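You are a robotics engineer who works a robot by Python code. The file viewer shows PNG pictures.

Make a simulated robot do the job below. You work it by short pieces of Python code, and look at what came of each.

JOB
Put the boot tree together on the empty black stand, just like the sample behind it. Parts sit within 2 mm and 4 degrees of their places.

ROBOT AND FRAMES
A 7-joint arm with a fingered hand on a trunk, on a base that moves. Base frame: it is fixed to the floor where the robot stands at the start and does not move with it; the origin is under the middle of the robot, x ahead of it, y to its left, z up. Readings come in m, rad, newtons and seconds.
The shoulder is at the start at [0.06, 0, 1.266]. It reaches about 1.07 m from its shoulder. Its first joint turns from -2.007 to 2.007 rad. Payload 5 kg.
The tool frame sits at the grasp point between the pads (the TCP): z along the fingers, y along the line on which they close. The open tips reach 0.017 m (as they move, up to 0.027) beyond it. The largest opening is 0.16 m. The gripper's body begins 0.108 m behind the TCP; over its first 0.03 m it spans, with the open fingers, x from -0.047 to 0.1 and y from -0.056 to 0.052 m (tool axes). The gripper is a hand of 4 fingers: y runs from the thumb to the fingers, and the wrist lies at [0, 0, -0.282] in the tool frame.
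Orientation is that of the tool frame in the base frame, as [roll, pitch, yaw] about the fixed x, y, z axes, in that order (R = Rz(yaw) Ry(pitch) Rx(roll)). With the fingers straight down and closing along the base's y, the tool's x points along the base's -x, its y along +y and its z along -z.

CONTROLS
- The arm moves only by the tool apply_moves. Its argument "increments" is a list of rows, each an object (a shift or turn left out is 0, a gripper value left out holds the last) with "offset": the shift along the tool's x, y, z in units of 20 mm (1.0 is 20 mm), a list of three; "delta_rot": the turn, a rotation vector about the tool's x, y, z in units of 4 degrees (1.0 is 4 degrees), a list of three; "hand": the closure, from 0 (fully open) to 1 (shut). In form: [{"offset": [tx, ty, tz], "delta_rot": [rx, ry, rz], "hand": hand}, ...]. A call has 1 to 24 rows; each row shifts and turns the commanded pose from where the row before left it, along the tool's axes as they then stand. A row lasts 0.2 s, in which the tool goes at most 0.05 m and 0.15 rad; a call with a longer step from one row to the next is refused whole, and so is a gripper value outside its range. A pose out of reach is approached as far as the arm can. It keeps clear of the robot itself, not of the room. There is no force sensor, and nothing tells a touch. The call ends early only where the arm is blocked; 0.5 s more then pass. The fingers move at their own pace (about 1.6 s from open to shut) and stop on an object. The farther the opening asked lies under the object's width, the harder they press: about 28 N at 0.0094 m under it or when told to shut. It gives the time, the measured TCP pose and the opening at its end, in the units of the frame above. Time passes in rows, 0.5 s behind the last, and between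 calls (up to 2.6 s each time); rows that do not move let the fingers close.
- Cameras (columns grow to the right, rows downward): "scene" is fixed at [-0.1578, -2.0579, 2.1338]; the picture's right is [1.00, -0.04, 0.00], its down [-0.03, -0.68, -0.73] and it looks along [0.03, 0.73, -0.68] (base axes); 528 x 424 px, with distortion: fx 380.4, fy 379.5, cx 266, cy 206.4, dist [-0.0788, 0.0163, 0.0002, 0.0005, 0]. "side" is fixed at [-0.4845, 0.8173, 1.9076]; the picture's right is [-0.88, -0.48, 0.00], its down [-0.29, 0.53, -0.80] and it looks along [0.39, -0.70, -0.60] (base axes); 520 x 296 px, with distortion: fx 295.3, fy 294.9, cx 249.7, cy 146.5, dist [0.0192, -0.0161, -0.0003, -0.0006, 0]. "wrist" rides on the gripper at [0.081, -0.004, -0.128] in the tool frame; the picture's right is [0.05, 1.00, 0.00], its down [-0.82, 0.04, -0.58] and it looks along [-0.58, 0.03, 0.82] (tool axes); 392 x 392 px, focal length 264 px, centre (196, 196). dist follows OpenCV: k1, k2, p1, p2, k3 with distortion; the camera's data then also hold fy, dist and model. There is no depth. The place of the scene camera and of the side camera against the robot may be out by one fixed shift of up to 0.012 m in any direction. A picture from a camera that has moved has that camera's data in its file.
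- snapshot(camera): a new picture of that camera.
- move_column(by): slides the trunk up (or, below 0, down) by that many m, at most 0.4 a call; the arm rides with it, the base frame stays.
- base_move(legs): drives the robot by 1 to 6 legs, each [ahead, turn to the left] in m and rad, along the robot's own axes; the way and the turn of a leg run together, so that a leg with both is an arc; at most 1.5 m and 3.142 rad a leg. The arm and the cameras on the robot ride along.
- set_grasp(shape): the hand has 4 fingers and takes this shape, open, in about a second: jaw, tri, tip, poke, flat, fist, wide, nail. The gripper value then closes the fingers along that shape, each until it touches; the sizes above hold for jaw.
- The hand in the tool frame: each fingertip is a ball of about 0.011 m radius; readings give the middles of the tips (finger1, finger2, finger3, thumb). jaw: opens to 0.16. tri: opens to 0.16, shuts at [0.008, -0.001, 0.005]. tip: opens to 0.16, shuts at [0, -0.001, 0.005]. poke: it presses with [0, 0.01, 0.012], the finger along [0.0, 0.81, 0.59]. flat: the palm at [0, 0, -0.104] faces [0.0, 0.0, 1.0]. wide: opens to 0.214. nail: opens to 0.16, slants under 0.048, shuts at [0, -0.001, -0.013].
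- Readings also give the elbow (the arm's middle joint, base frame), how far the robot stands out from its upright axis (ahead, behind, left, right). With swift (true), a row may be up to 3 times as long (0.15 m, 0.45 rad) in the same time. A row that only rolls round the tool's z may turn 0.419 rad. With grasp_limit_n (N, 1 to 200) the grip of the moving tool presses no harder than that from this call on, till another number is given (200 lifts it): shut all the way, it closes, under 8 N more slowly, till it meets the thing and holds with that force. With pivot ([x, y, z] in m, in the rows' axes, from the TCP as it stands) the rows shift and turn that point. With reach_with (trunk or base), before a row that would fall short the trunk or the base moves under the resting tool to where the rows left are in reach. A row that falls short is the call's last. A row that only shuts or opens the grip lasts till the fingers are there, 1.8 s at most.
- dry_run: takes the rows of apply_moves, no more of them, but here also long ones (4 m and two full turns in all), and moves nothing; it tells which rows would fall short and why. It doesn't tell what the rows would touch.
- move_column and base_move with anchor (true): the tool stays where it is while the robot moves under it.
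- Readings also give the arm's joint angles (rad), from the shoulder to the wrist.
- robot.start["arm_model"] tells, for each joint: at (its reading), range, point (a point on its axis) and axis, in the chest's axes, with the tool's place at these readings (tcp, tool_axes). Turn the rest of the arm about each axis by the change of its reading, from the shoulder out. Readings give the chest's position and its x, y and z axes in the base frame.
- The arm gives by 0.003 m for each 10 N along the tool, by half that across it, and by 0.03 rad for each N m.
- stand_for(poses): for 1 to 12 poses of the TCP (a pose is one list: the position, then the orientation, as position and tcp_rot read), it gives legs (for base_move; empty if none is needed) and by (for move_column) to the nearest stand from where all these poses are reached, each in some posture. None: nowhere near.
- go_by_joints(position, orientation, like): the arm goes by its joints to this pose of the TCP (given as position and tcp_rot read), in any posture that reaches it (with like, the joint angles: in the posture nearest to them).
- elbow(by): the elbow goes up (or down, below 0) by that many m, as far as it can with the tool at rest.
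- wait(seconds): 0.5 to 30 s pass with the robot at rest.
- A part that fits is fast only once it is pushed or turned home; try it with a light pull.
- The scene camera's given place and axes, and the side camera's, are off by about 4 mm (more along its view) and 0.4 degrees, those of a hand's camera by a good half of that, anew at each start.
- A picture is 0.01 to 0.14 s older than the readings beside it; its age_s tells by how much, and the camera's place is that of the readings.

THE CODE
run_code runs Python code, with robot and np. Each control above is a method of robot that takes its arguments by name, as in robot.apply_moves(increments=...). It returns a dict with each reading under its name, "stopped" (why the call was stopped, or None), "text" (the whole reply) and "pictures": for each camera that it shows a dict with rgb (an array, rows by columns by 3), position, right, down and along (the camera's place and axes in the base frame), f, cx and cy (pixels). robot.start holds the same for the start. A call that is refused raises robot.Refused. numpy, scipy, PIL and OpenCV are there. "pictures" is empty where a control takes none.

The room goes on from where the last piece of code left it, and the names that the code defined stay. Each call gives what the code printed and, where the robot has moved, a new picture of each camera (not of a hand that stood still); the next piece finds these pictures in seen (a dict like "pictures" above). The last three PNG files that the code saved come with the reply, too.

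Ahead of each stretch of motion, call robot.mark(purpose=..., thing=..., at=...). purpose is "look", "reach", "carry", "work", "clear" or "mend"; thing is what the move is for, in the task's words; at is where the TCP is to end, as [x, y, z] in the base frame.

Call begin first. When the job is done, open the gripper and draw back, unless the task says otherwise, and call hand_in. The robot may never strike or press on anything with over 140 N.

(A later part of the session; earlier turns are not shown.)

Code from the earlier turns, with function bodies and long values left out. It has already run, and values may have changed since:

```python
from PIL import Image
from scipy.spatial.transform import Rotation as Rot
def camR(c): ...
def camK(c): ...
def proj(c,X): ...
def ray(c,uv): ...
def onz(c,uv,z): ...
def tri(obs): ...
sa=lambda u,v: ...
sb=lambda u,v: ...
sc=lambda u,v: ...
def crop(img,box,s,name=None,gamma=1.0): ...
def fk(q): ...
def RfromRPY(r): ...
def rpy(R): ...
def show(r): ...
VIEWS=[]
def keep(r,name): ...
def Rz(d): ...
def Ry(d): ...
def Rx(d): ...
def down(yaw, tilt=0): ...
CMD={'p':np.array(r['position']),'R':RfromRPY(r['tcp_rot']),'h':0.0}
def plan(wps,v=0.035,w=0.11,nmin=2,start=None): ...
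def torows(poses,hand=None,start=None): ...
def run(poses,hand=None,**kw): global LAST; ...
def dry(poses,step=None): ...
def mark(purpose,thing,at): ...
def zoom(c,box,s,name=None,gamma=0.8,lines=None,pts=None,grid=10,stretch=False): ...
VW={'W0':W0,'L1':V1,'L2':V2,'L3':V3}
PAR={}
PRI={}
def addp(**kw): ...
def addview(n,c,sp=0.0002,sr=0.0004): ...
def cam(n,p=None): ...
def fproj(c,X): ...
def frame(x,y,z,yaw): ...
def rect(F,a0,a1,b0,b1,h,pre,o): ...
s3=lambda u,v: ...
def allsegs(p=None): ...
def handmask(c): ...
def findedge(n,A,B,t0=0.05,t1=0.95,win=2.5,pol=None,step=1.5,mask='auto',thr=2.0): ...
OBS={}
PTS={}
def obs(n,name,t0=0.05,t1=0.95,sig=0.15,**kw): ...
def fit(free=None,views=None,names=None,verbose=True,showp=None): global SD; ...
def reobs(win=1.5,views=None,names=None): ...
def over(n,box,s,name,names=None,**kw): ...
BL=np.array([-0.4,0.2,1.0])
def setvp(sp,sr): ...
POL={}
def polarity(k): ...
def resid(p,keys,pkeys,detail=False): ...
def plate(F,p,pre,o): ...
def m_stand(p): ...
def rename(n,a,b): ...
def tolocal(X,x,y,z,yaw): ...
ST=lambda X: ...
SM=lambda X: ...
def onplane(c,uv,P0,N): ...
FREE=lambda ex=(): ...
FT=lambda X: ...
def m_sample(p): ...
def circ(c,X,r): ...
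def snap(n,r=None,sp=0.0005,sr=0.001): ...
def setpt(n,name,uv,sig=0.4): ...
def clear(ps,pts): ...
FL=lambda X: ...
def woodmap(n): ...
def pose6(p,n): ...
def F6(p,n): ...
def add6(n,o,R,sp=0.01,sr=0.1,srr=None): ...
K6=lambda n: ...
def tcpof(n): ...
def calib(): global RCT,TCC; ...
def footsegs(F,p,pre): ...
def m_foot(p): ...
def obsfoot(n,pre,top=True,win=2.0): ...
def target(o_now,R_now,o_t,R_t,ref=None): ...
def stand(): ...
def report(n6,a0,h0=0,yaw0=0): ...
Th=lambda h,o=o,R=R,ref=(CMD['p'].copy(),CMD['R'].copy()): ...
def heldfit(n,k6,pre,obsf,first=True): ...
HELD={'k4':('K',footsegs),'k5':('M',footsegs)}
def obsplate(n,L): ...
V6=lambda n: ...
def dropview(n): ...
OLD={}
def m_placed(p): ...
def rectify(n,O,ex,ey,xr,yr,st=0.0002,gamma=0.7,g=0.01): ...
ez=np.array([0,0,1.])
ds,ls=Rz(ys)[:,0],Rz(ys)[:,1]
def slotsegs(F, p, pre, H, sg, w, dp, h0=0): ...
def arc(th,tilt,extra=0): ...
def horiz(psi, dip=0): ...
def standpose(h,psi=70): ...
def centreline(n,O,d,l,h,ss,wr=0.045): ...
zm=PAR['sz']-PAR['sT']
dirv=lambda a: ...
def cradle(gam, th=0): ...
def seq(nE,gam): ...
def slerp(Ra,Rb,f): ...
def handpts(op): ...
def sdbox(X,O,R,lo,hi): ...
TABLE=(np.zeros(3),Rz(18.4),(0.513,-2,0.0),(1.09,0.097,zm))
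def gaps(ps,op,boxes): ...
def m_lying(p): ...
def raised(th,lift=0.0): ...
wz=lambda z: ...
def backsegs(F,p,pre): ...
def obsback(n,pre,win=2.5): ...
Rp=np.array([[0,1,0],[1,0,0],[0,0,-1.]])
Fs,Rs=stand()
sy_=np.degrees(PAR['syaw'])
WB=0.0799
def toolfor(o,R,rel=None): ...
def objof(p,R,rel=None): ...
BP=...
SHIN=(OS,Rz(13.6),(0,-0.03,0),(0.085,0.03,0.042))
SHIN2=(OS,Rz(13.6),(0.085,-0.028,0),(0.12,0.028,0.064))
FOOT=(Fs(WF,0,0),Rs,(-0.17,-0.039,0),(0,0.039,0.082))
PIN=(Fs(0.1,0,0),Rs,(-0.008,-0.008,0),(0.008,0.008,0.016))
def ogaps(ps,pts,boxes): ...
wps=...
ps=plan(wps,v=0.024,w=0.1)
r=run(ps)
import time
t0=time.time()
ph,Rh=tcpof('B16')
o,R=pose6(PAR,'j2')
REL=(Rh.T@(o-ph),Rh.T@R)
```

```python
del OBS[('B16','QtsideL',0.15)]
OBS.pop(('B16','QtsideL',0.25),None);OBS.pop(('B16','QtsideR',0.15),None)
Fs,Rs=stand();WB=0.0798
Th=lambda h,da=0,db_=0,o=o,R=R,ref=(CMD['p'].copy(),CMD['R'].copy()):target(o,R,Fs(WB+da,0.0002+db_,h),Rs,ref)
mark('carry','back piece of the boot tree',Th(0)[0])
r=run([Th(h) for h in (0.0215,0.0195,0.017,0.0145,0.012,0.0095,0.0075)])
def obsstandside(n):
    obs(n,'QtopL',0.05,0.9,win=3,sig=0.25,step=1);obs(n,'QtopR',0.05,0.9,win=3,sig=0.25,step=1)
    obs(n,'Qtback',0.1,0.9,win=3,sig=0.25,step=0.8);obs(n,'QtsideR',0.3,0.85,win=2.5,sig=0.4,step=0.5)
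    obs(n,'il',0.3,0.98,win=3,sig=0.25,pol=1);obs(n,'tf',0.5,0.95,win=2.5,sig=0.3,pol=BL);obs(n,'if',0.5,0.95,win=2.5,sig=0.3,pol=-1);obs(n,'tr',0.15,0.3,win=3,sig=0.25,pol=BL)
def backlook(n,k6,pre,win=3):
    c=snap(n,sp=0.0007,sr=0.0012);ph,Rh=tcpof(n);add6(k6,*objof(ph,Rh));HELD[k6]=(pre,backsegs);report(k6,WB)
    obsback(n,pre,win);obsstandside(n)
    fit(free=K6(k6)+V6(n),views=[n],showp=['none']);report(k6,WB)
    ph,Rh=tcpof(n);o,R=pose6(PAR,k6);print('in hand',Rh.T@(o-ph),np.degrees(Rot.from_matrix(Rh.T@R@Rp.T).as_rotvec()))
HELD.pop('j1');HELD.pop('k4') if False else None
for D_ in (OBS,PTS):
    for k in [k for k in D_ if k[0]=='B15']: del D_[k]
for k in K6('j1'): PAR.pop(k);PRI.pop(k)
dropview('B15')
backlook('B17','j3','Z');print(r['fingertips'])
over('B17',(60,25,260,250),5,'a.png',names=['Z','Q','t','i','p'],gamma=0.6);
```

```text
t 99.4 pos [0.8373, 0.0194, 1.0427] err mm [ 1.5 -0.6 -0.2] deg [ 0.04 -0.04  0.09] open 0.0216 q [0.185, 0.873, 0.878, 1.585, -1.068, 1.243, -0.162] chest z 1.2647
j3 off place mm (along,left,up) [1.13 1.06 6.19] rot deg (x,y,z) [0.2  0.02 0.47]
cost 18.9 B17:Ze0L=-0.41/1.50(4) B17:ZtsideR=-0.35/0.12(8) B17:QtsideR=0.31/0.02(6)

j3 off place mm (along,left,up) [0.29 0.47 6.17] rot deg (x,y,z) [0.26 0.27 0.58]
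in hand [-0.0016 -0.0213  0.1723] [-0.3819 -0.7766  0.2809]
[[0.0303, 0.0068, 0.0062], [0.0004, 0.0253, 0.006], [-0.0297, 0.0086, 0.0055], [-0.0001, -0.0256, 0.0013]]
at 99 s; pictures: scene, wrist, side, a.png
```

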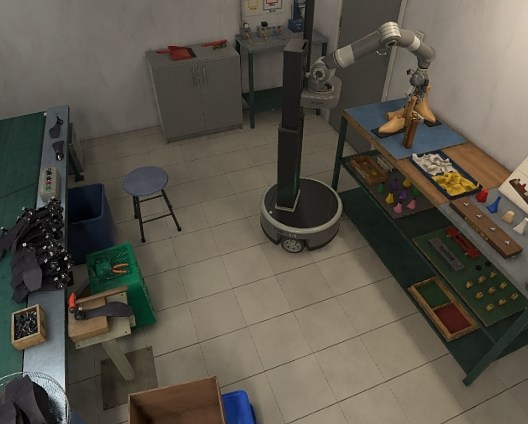

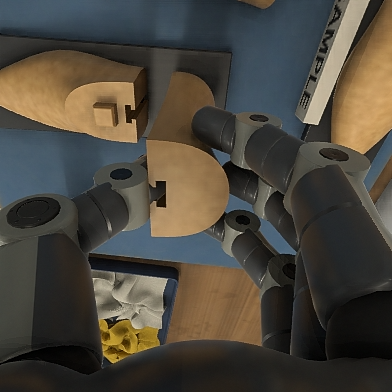

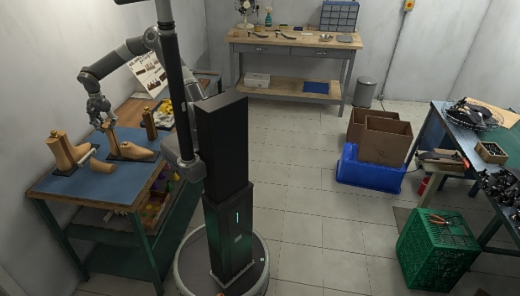

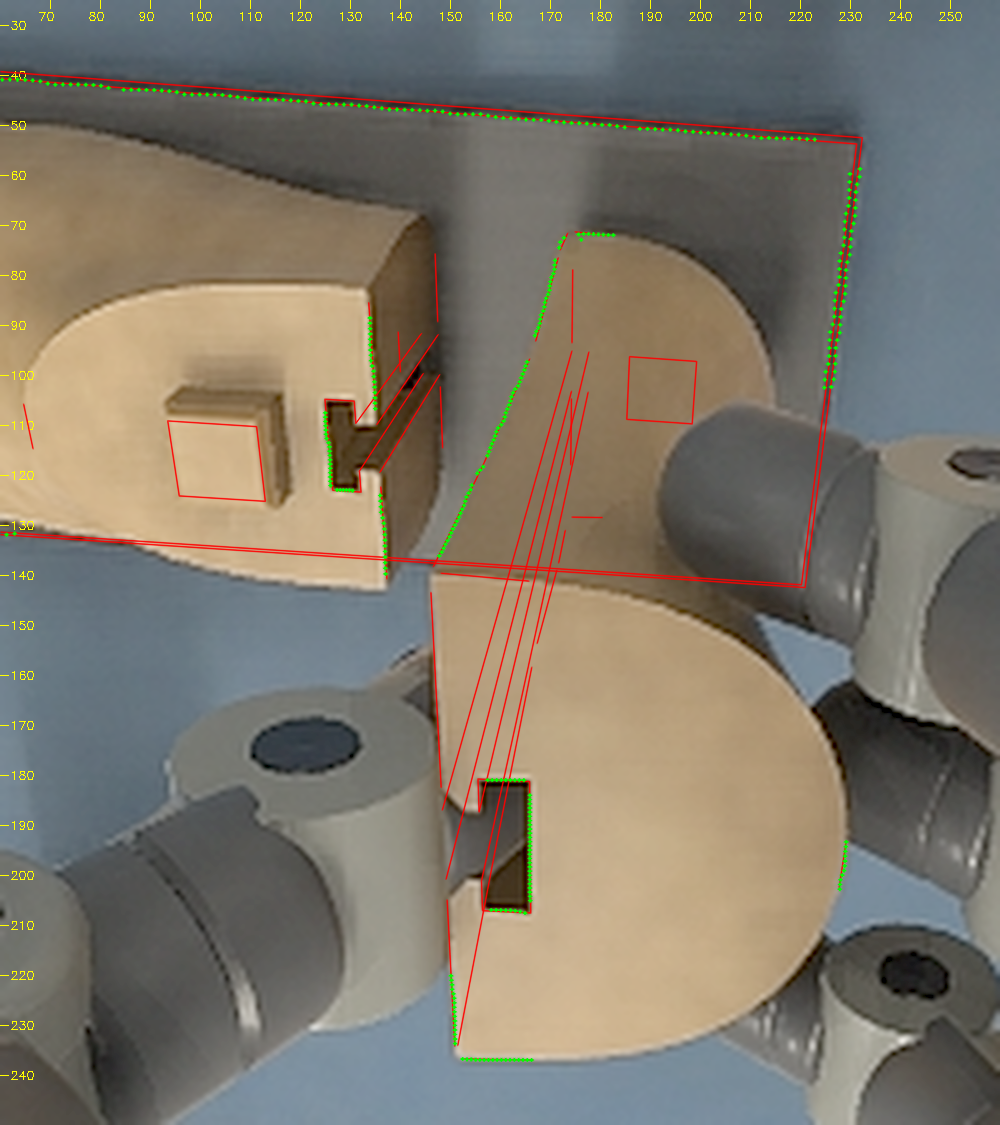

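```python
mark('work','back piece of the boot tree',Th(-0.001)[0])
r=run([Th(h,0,-0.0002) for h in (0.005,0.002,0.0,-0.002,-0.004)])
backlook('B18','j4','V');print(r['fingertips'])
over('B18',(60,25,260,250),5,'a.png',names=['V','Q','t','i','p'],gamma=0.6);
```

```text
t 100.5 pos [0.8361, 0.0187, 1.0374] err mm [ 0.3 -1.1  6. ] deg [-0.02 -0.06  0.09] open 0.0215 q [0.182, 0.878, 0.873, 1.59, -1.07, 1.229, -0.154] chest z 1.2653
j4 off place mm (along,left,up) [-0.17  1.35  2.82] rot deg (x,y,z) [ 0.01 -0.04  0.45]
cost 12.6 B18:Ve0L=0.28/0.65(3) B18:tf=0.29/0.15(29)

j4 off place mm (along,left,up) [-0.24  0.8   1.96] rot deg (x,y,z) [0.04 0.24 0.36]
in hand [-0.0017 -0.0215  0.172 ] [-0.3084 -0.829   0.4835]
[[0.0296, 0.0072, 0.0049], [-0.0005, 0.0252, 0.0051], [-0.0297, 0.0086, 0.0055], [-0.0009, -0.0239, 0.0025]]
at 101 s; pictures: scene, wrist, side, a.png
```

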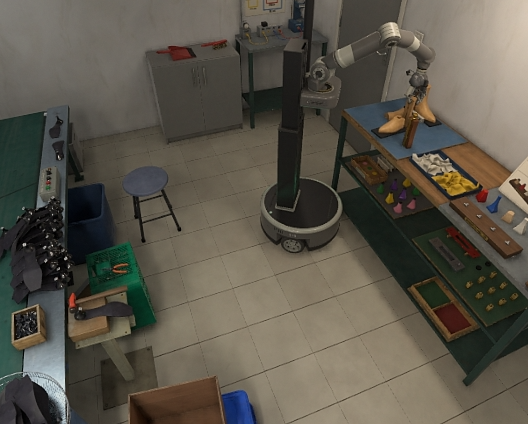

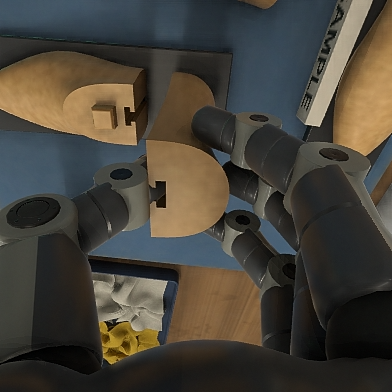

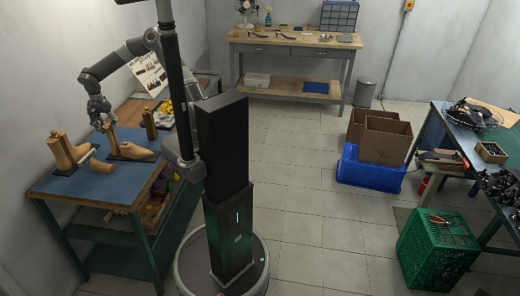

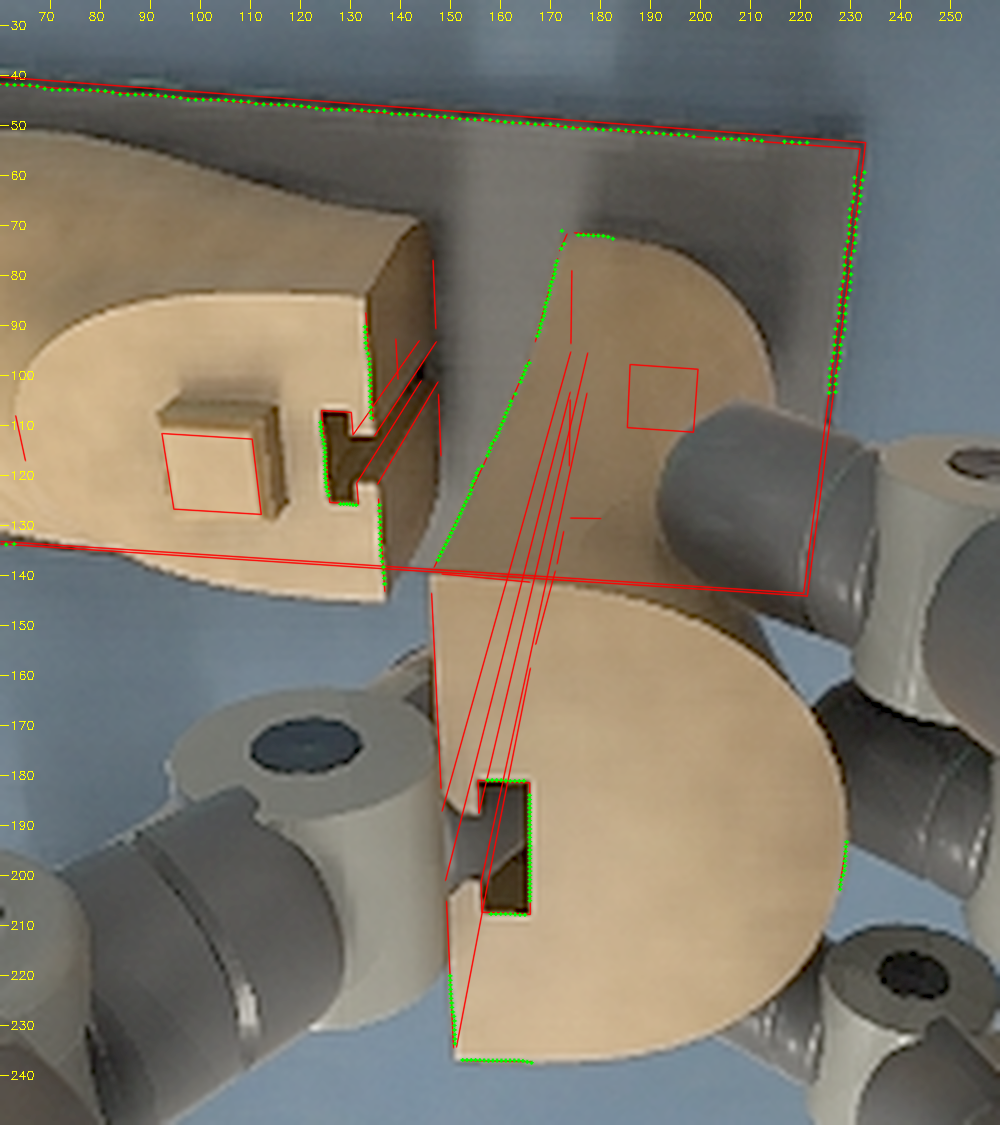

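```python
def C(n):
    if n in VW: return cam(n)
    c=OLD[n];addview(n,c,0.0005,0.001);return cam(n)
a=zoom(C('L2'),(238,185,278,225),12,gamma=0.6);b=zoom(C('L2'),(275,105,315,145),12,gamma=0.6);c=zoom(C('L1'),(205,205,245,245),12,gamma=0.6)
d=zoom(C('B1'),(95,175,135,215),12,gamma=0.6);e=zoom(C('W0'),(195,212,235,252),12,gamma=0.6);f=zoom(C('W0'),(200,295,250,345),12,gamma=0.6)[:480,:480]
Image.fromarray(np.vstack([np.hstack([a,b,c]),np.hstack([d,e,f])])).save('a.png')
a=zoom(C('B12'),(205,60,275,140),10,gamma=0.6);b=zoom(C('B13'),(205,68,275,148),10,gamma=0.6)
Image.fromarray(np.hstack([a,b])).save('b.png')
zoom(C('B15'),(225,0,392,130),7,'c.png',gamma=0.6);
```

```text
at 101 s; pictures: a.png, b.png, c.png
```

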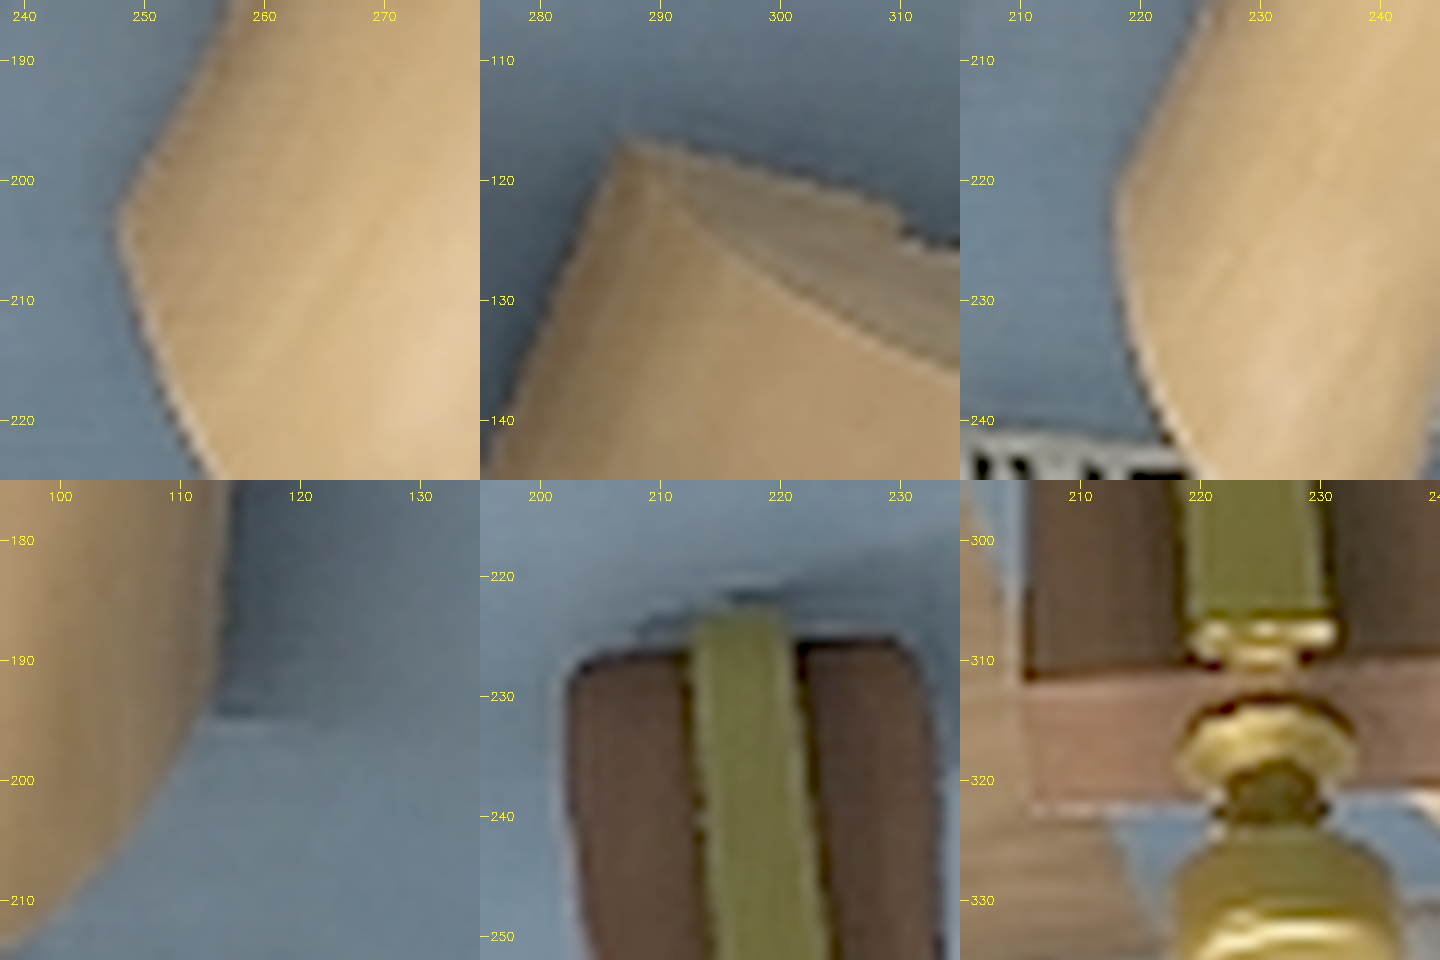

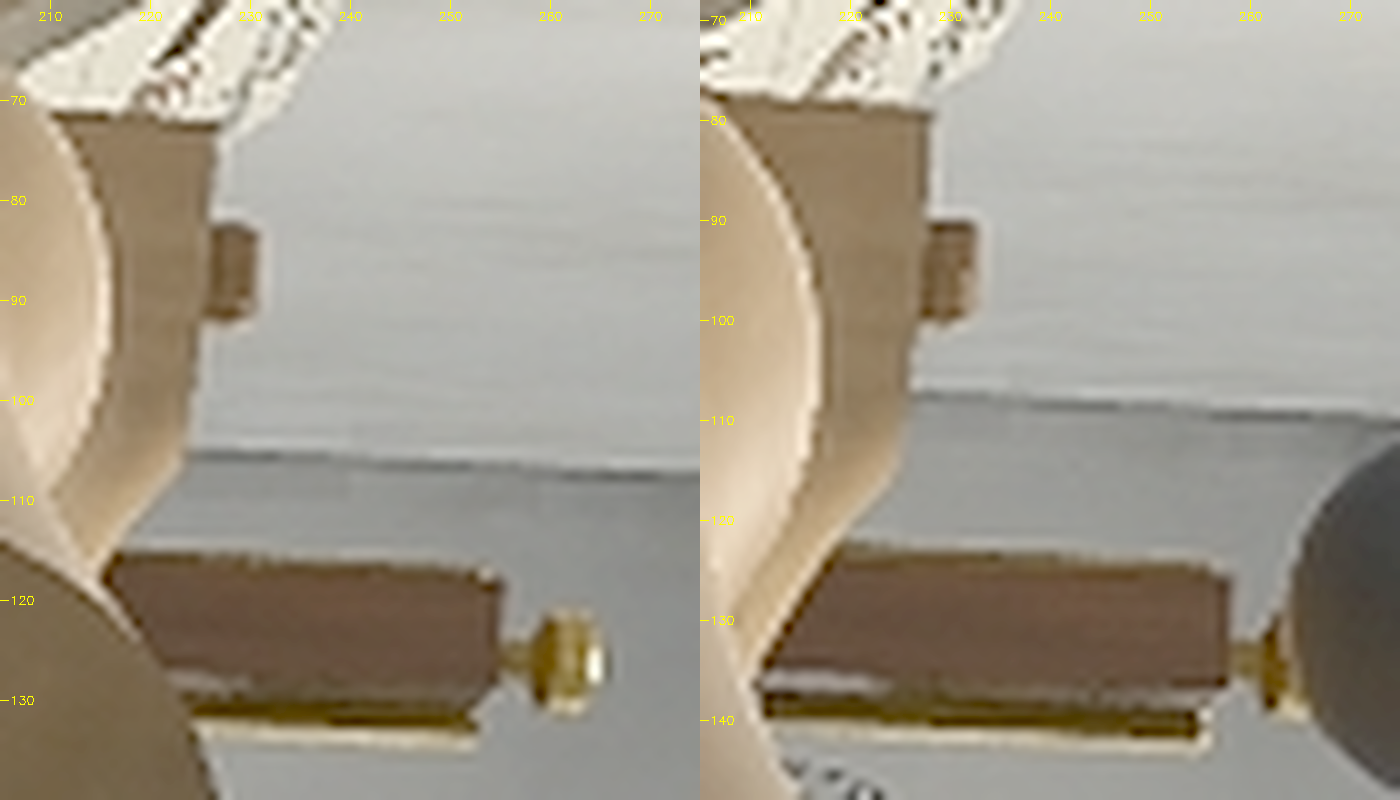

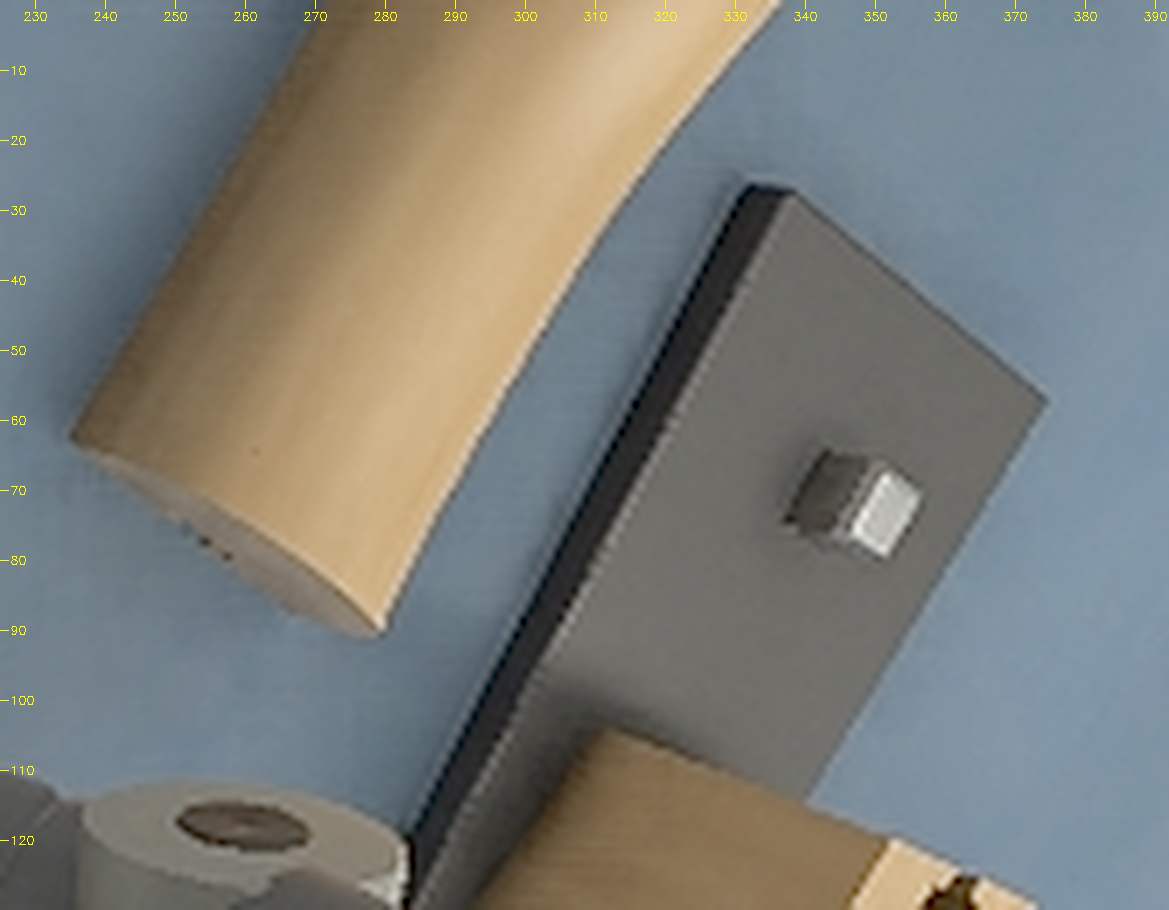

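```python
zr=PAR['sz']-PAR['sT']+PAR['fdz'];print(zr)
for n,a,b in (('L2',(286.9,116.0),(247.7,202.8)),('L1',(238,175),(217.8,220.5)),('B1',(126.7,97.5),(113,194))):
    A=onz(C(n),a,zr);B=onz(C(n),b,zr);print(n,A,B,(B-A)@ds,(B-A)@ls)
print(tri([(C('L2'),(286.9,116.0)),(C('L1'),(238,175)),(C('B1'),(65,80.6))]))
print(tri([(C('L2'),(247.7,202.8)),(C('L1'),(217.8,220.5))]))
w0=C('W0')
for uv in [(205,226.3),(229,225.2),(213,223),(220.5,222.6)]: print(onz(w0,uv,zr))
A=onz(w0,(205,226.3),zr);B=onz(w0,(229,225.2),zr);Nw=np.cross(B-A,ez);Nw/=np.linalg.norm(Nw);print(Nw)
for uv in [(205.3,311.8),(245,309.3)]: print(onplane(w0,uv,A,Nw)-[0,0,zr])
print(tri([(w0,(245,309.3)),(C('B12'),(255.3,128.5)),(C('B13'),(258,136.5))]),zr)
print(tri([(w0,(227,333)),(C('B12'),(262,126.3))]))
```

```text
0.8517396997851485
L2 [0.742  0.0929 0.8517] [0.8574 0.1243 0.8517] 0.11959107988517952 0.003350636872064245
L1 [0.7412 0.0925 0.8517] [0.8576 0.1239 0.8517] 0.1205271548285211 0.00317841444231029
B1 [0.7268 0.1512 0.8517] [0.8481 0.1786 0.8517] 0.12436890027442456 -0.0019035312130411546
(array([0.7416, 0.0928, 0.8514]), [array([ 0. , -0.5]), array([-0. ,  0.1]), array([0.1, 0.3])])
(array([0.857 , 0.1237, 0.8523]), [array([-0.1, -0.1]), array([0.1, 0.1])])
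[ 0.7592 -0.2289  0.8517]
[ 0.7538 -0.1799  0.8517]
[ 0.7495 -0.2133  0.8517]
[ 0.7477 -0.1981  0.8517]
[ 0.994   0.1094 -0.    ]
[ 0.7598 -0.2344  0.1887]
[ 0.7534 -0.1762  0.187 ]
(array([ 0.7509, -0.1768,  1.0405]), [array([0.1, 0.1]), array([-0.1, -0.2]), array([0. , 0.2])]) 0.8517396997851485
(array([ 0.769 , -0.2037,  1.0664]), [array([0.1, 0.1]), array([-0.1,  0. ])])
at 101 s; pictures: none, as the robot has not moved
```

```python
import inspect
P={k:robot.snapshot(camera=k)['pictures'][k] for k in ['scene','side','wrist']}
Image.fromarray(P['wrist']['rgb']).resize((980,980),Image.LANCZOS).save('w.png')
a=Image.fromarray(P['scene']['rgb']);print(a.size)
print(proj(cam('scene') if False else P['scene'],np.array([[0.8,0,0.95]])) if True else None)
```

```text
(528, 424)
[[405.3177 114.7422]]
at 101 s; pictures: w.png
```

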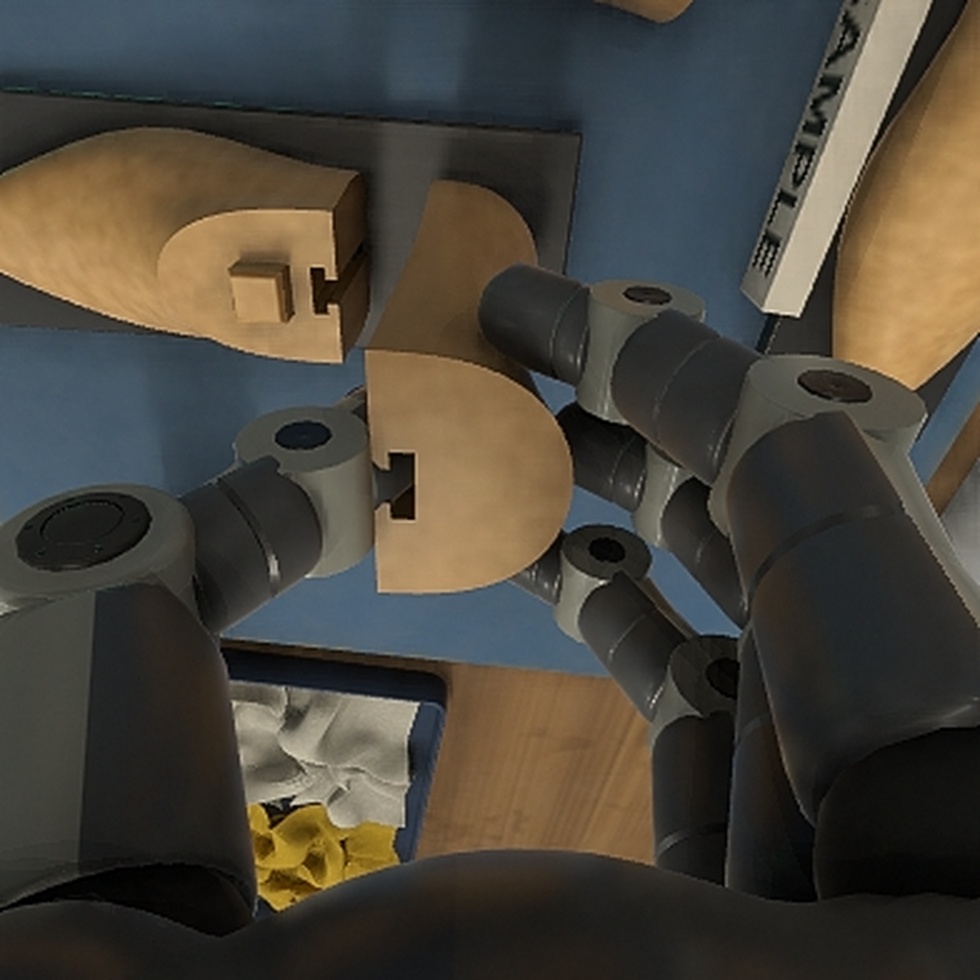

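```python
Fs,Rs=stand()
for k in ['scene','side']:
    c=C(k) if False else None
print([k for k in VIEWS] if 'VIEWS' in globals() else None)
sc=dict(P['scene']);sd=dict(P['side'])
u=proj(sc,np.array([Fs(0.08,0,0.05)]))[0];print(u)
zoom(sc,(u[0]-50,u[1]-45,u[0]+50,u[1]+35),10,'a.png')
u=proj(sd,np.array([Fs(0.08,0,0.05)]))[0];print(u)
zoom(sd,(u[0]-50,u[1]-45,u[0]+50,u[1]+35),10,'b.png')
zoom(P['wrist'],(110,40,250,170),8,'c.png',gamma=0.6)
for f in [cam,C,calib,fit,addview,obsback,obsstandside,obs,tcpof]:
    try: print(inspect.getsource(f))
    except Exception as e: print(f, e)
```

```text
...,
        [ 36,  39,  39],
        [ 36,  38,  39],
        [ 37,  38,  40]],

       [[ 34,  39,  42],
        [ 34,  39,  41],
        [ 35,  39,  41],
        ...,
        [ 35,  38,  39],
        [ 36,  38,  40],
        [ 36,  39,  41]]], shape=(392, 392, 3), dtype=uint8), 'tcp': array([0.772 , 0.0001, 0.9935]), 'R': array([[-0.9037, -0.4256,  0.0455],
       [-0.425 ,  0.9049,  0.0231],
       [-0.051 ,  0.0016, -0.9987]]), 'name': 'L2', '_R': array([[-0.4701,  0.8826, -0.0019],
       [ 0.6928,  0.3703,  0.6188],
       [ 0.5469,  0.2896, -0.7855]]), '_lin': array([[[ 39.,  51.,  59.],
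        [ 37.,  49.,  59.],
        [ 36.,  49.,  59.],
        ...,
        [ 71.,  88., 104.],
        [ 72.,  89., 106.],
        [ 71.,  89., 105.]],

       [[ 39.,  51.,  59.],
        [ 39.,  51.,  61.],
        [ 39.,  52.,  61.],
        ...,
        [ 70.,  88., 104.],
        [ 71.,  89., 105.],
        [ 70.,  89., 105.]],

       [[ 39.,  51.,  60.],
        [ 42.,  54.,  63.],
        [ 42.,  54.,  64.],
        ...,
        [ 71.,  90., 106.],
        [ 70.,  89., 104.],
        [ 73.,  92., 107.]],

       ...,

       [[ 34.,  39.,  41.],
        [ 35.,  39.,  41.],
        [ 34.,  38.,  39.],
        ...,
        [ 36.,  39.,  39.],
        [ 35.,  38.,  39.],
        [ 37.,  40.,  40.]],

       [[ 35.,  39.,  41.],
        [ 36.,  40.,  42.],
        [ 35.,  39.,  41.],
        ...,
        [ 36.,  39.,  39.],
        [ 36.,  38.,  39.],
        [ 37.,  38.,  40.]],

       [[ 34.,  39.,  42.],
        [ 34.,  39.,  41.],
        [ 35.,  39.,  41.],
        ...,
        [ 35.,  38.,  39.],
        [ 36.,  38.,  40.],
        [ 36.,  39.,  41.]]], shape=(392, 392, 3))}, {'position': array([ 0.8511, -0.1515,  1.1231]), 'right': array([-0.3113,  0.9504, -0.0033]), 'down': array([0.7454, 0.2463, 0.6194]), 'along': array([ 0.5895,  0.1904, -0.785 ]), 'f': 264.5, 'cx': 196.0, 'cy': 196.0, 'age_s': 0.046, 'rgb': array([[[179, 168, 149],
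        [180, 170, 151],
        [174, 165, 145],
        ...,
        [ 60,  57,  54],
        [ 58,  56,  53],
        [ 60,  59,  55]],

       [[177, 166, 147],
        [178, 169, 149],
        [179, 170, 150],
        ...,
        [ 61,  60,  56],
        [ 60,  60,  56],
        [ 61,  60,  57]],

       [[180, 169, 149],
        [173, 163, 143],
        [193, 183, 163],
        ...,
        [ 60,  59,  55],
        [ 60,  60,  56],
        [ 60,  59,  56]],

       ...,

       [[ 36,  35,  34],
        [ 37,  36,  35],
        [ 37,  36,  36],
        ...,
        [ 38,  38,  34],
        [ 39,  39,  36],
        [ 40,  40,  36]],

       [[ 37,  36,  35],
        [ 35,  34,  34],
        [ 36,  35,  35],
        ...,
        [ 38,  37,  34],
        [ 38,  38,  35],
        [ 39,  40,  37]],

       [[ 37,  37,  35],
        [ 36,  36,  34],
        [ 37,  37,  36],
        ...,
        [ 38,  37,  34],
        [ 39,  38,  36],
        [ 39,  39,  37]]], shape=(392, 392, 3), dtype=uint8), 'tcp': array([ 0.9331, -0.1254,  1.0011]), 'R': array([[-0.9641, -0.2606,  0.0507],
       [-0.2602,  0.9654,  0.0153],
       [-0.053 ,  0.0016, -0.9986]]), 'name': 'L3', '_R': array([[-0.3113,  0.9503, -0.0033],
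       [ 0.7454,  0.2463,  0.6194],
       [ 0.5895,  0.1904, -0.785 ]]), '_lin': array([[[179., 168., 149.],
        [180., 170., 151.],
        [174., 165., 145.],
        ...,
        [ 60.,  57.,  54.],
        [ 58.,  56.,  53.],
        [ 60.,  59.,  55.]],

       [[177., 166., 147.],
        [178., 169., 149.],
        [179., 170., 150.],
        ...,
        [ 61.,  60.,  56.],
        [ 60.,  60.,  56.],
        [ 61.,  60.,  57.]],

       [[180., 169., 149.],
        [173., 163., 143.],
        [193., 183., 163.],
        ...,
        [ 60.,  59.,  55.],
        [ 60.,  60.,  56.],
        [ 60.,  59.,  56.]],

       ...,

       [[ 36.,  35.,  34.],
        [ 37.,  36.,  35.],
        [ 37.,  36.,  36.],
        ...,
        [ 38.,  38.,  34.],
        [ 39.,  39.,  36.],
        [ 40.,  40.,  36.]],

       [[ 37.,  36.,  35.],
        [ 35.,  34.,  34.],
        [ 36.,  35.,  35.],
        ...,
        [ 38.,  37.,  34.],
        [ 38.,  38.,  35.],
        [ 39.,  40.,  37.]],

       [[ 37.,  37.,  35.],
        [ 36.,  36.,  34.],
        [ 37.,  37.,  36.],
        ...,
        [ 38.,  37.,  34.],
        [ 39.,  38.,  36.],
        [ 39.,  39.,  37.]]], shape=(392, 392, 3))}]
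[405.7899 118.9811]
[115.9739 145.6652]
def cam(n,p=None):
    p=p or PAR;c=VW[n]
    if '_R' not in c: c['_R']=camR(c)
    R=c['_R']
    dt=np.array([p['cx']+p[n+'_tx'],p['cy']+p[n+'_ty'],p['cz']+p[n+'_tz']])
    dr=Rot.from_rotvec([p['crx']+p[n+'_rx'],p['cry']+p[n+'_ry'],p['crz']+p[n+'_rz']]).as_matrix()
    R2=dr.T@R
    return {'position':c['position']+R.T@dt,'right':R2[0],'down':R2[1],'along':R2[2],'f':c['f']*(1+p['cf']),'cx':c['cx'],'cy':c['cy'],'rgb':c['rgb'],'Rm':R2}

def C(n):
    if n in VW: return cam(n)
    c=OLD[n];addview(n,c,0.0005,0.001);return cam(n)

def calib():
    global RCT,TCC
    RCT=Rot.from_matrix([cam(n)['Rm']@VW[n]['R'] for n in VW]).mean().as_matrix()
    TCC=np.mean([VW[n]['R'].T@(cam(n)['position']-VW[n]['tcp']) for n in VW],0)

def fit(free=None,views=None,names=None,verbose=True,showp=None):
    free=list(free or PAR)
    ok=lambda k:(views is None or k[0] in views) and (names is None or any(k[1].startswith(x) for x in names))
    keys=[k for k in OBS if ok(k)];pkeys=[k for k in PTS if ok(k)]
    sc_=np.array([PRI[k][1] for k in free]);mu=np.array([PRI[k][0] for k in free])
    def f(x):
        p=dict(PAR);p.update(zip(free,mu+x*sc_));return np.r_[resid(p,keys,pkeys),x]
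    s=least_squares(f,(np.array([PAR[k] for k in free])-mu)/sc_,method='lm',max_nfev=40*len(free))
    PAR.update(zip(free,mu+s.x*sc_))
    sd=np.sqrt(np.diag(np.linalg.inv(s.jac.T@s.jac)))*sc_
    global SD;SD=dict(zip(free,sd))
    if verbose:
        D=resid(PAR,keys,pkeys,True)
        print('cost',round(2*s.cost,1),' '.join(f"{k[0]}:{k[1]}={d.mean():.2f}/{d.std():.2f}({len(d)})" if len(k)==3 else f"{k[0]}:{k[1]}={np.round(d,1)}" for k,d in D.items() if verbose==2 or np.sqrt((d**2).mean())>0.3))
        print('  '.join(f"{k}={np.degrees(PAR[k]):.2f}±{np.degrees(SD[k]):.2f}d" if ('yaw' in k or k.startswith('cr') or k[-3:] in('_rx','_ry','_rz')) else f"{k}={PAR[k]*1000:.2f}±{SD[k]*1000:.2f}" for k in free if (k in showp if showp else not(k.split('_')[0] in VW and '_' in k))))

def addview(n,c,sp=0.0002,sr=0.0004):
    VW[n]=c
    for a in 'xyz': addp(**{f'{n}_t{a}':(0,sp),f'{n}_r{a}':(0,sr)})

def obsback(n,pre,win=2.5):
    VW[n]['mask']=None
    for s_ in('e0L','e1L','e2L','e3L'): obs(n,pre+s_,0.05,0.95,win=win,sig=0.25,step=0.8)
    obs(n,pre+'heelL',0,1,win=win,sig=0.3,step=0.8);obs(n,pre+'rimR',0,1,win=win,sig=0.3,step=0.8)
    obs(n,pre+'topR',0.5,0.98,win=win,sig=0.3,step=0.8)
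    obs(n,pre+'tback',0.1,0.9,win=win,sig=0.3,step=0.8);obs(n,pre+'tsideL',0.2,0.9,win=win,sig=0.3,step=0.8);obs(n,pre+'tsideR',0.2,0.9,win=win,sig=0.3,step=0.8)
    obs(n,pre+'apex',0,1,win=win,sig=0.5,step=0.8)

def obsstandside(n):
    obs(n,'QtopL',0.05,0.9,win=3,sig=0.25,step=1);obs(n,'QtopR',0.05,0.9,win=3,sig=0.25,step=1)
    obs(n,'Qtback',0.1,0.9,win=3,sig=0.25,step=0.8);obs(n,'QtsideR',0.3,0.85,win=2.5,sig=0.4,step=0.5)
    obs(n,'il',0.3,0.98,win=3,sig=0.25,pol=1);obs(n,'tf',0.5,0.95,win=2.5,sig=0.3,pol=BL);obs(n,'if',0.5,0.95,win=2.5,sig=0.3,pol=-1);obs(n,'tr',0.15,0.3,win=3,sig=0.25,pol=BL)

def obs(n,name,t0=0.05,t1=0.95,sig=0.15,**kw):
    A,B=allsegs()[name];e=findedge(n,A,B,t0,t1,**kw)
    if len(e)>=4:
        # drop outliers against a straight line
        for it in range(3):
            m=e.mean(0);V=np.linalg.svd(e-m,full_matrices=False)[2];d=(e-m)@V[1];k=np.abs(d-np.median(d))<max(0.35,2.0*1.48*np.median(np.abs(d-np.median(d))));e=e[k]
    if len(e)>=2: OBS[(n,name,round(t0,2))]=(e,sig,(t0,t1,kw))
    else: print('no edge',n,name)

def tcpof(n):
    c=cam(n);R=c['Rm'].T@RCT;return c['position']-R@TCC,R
at 101 s; pictures: a.png, b.png, c.png
```

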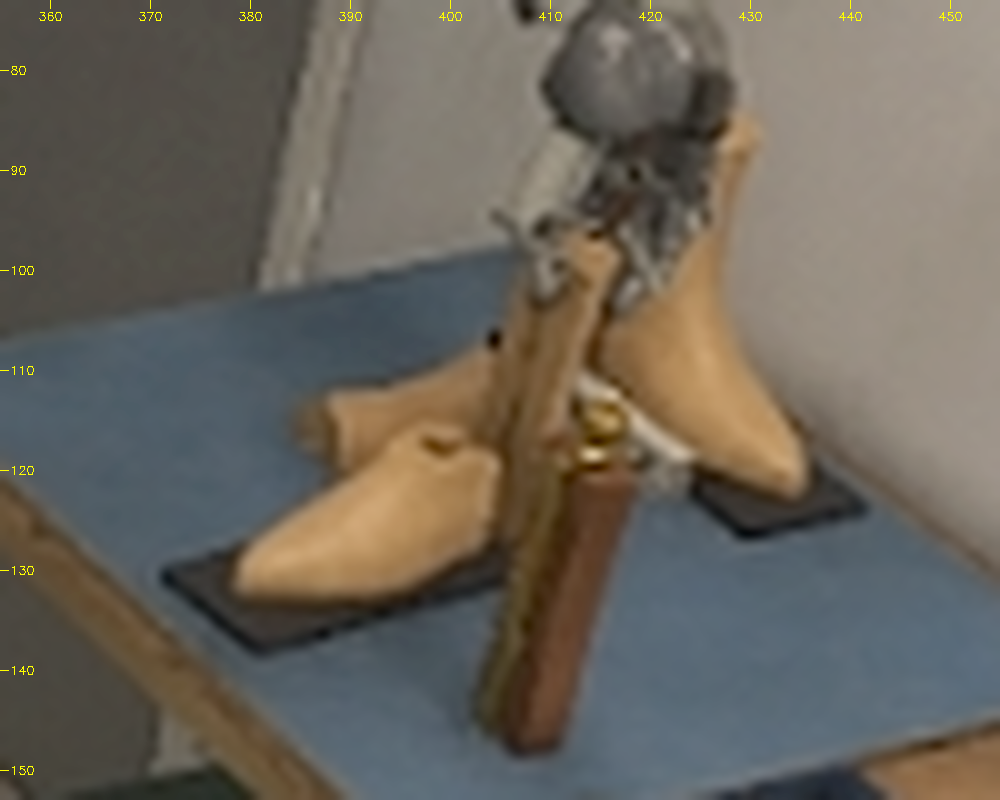

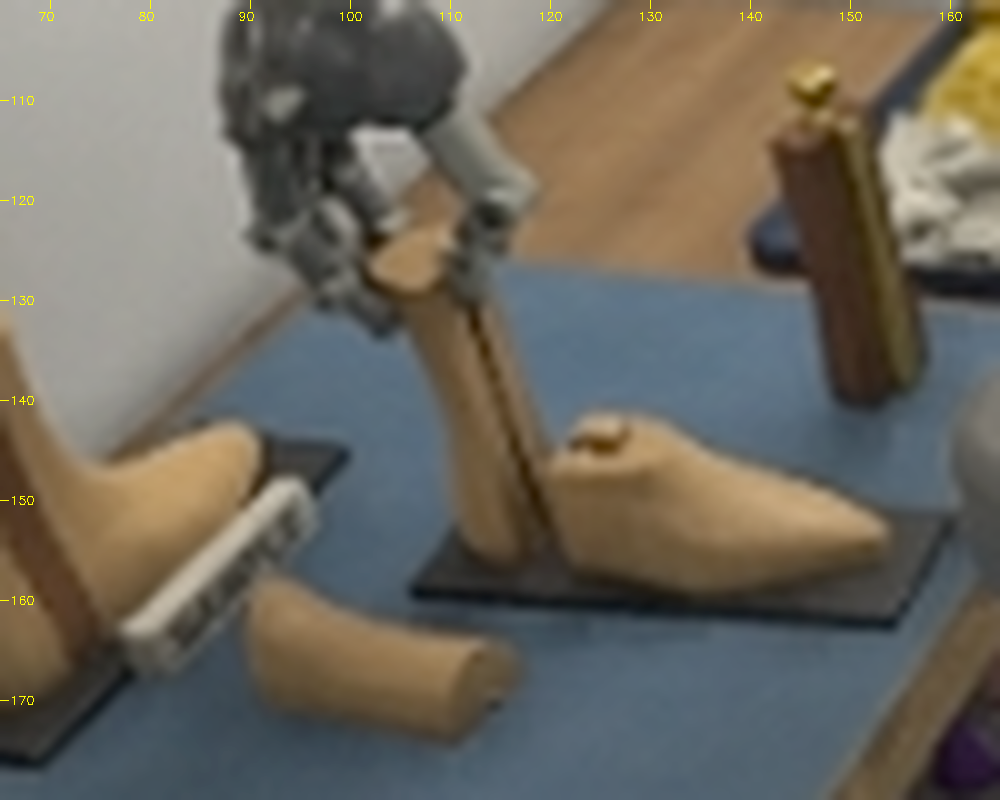

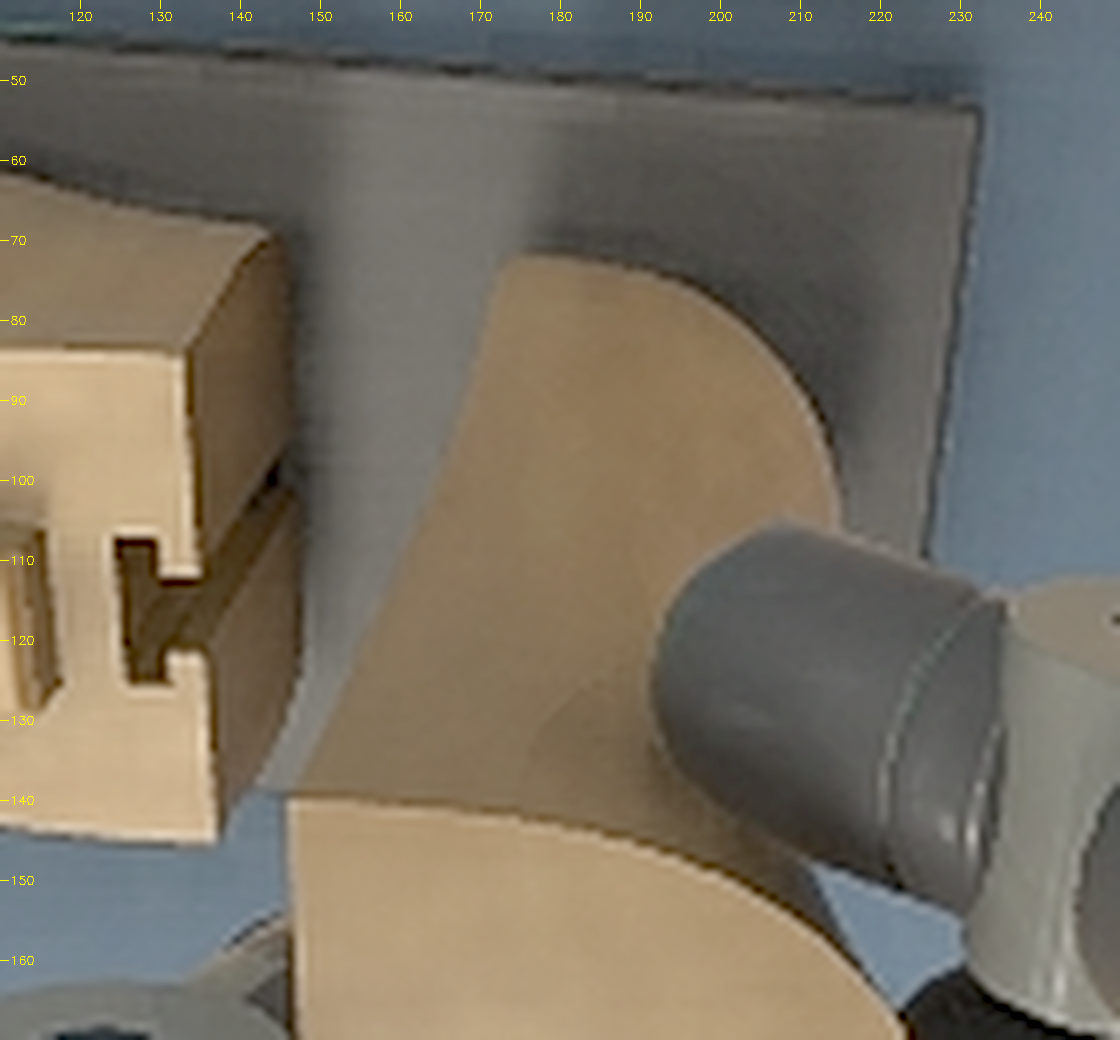

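```python
T=Th(0.0015,0,-0.0002)
mark('clear','back piece of the boot tree',T[0])
r=run([T,T],hand=[1.0,0.70])
print(r['fingertips'])
c=snap('B9',sp=0.0007,sr=0.0012)
print([k for k in HELD], [k for k in VW][-6:])
Image.fromarray(c['rgb']).resize((980,980),Image.LANCZOS).save('w.png')
```

```text
t 102.2 pos [0.8379, 0.0203, 1.0378] err mm [2.1 0.5 0.9] deg [-0.03 -0.45  0.08] open 0.0564 q [0.182, 0.873, 0.873, 1.592, -1.07, 1.223, -0.148] chest z 1.2647
[[0.0296, 0.0339, 0.0051], [-0.0001, 0.0348, 0.006], [-0.0305, 0.0338, 0.0063], [0.0, -0.0436, 0.0031]]
['k4', 'k5', 'k7', 'j2', 'j3', 'j4'] ['B16', 'B17', 'B18', 'B13', 'B15', 'B9']
at 102 s; pictures: scene, wrist, side, w.png
```

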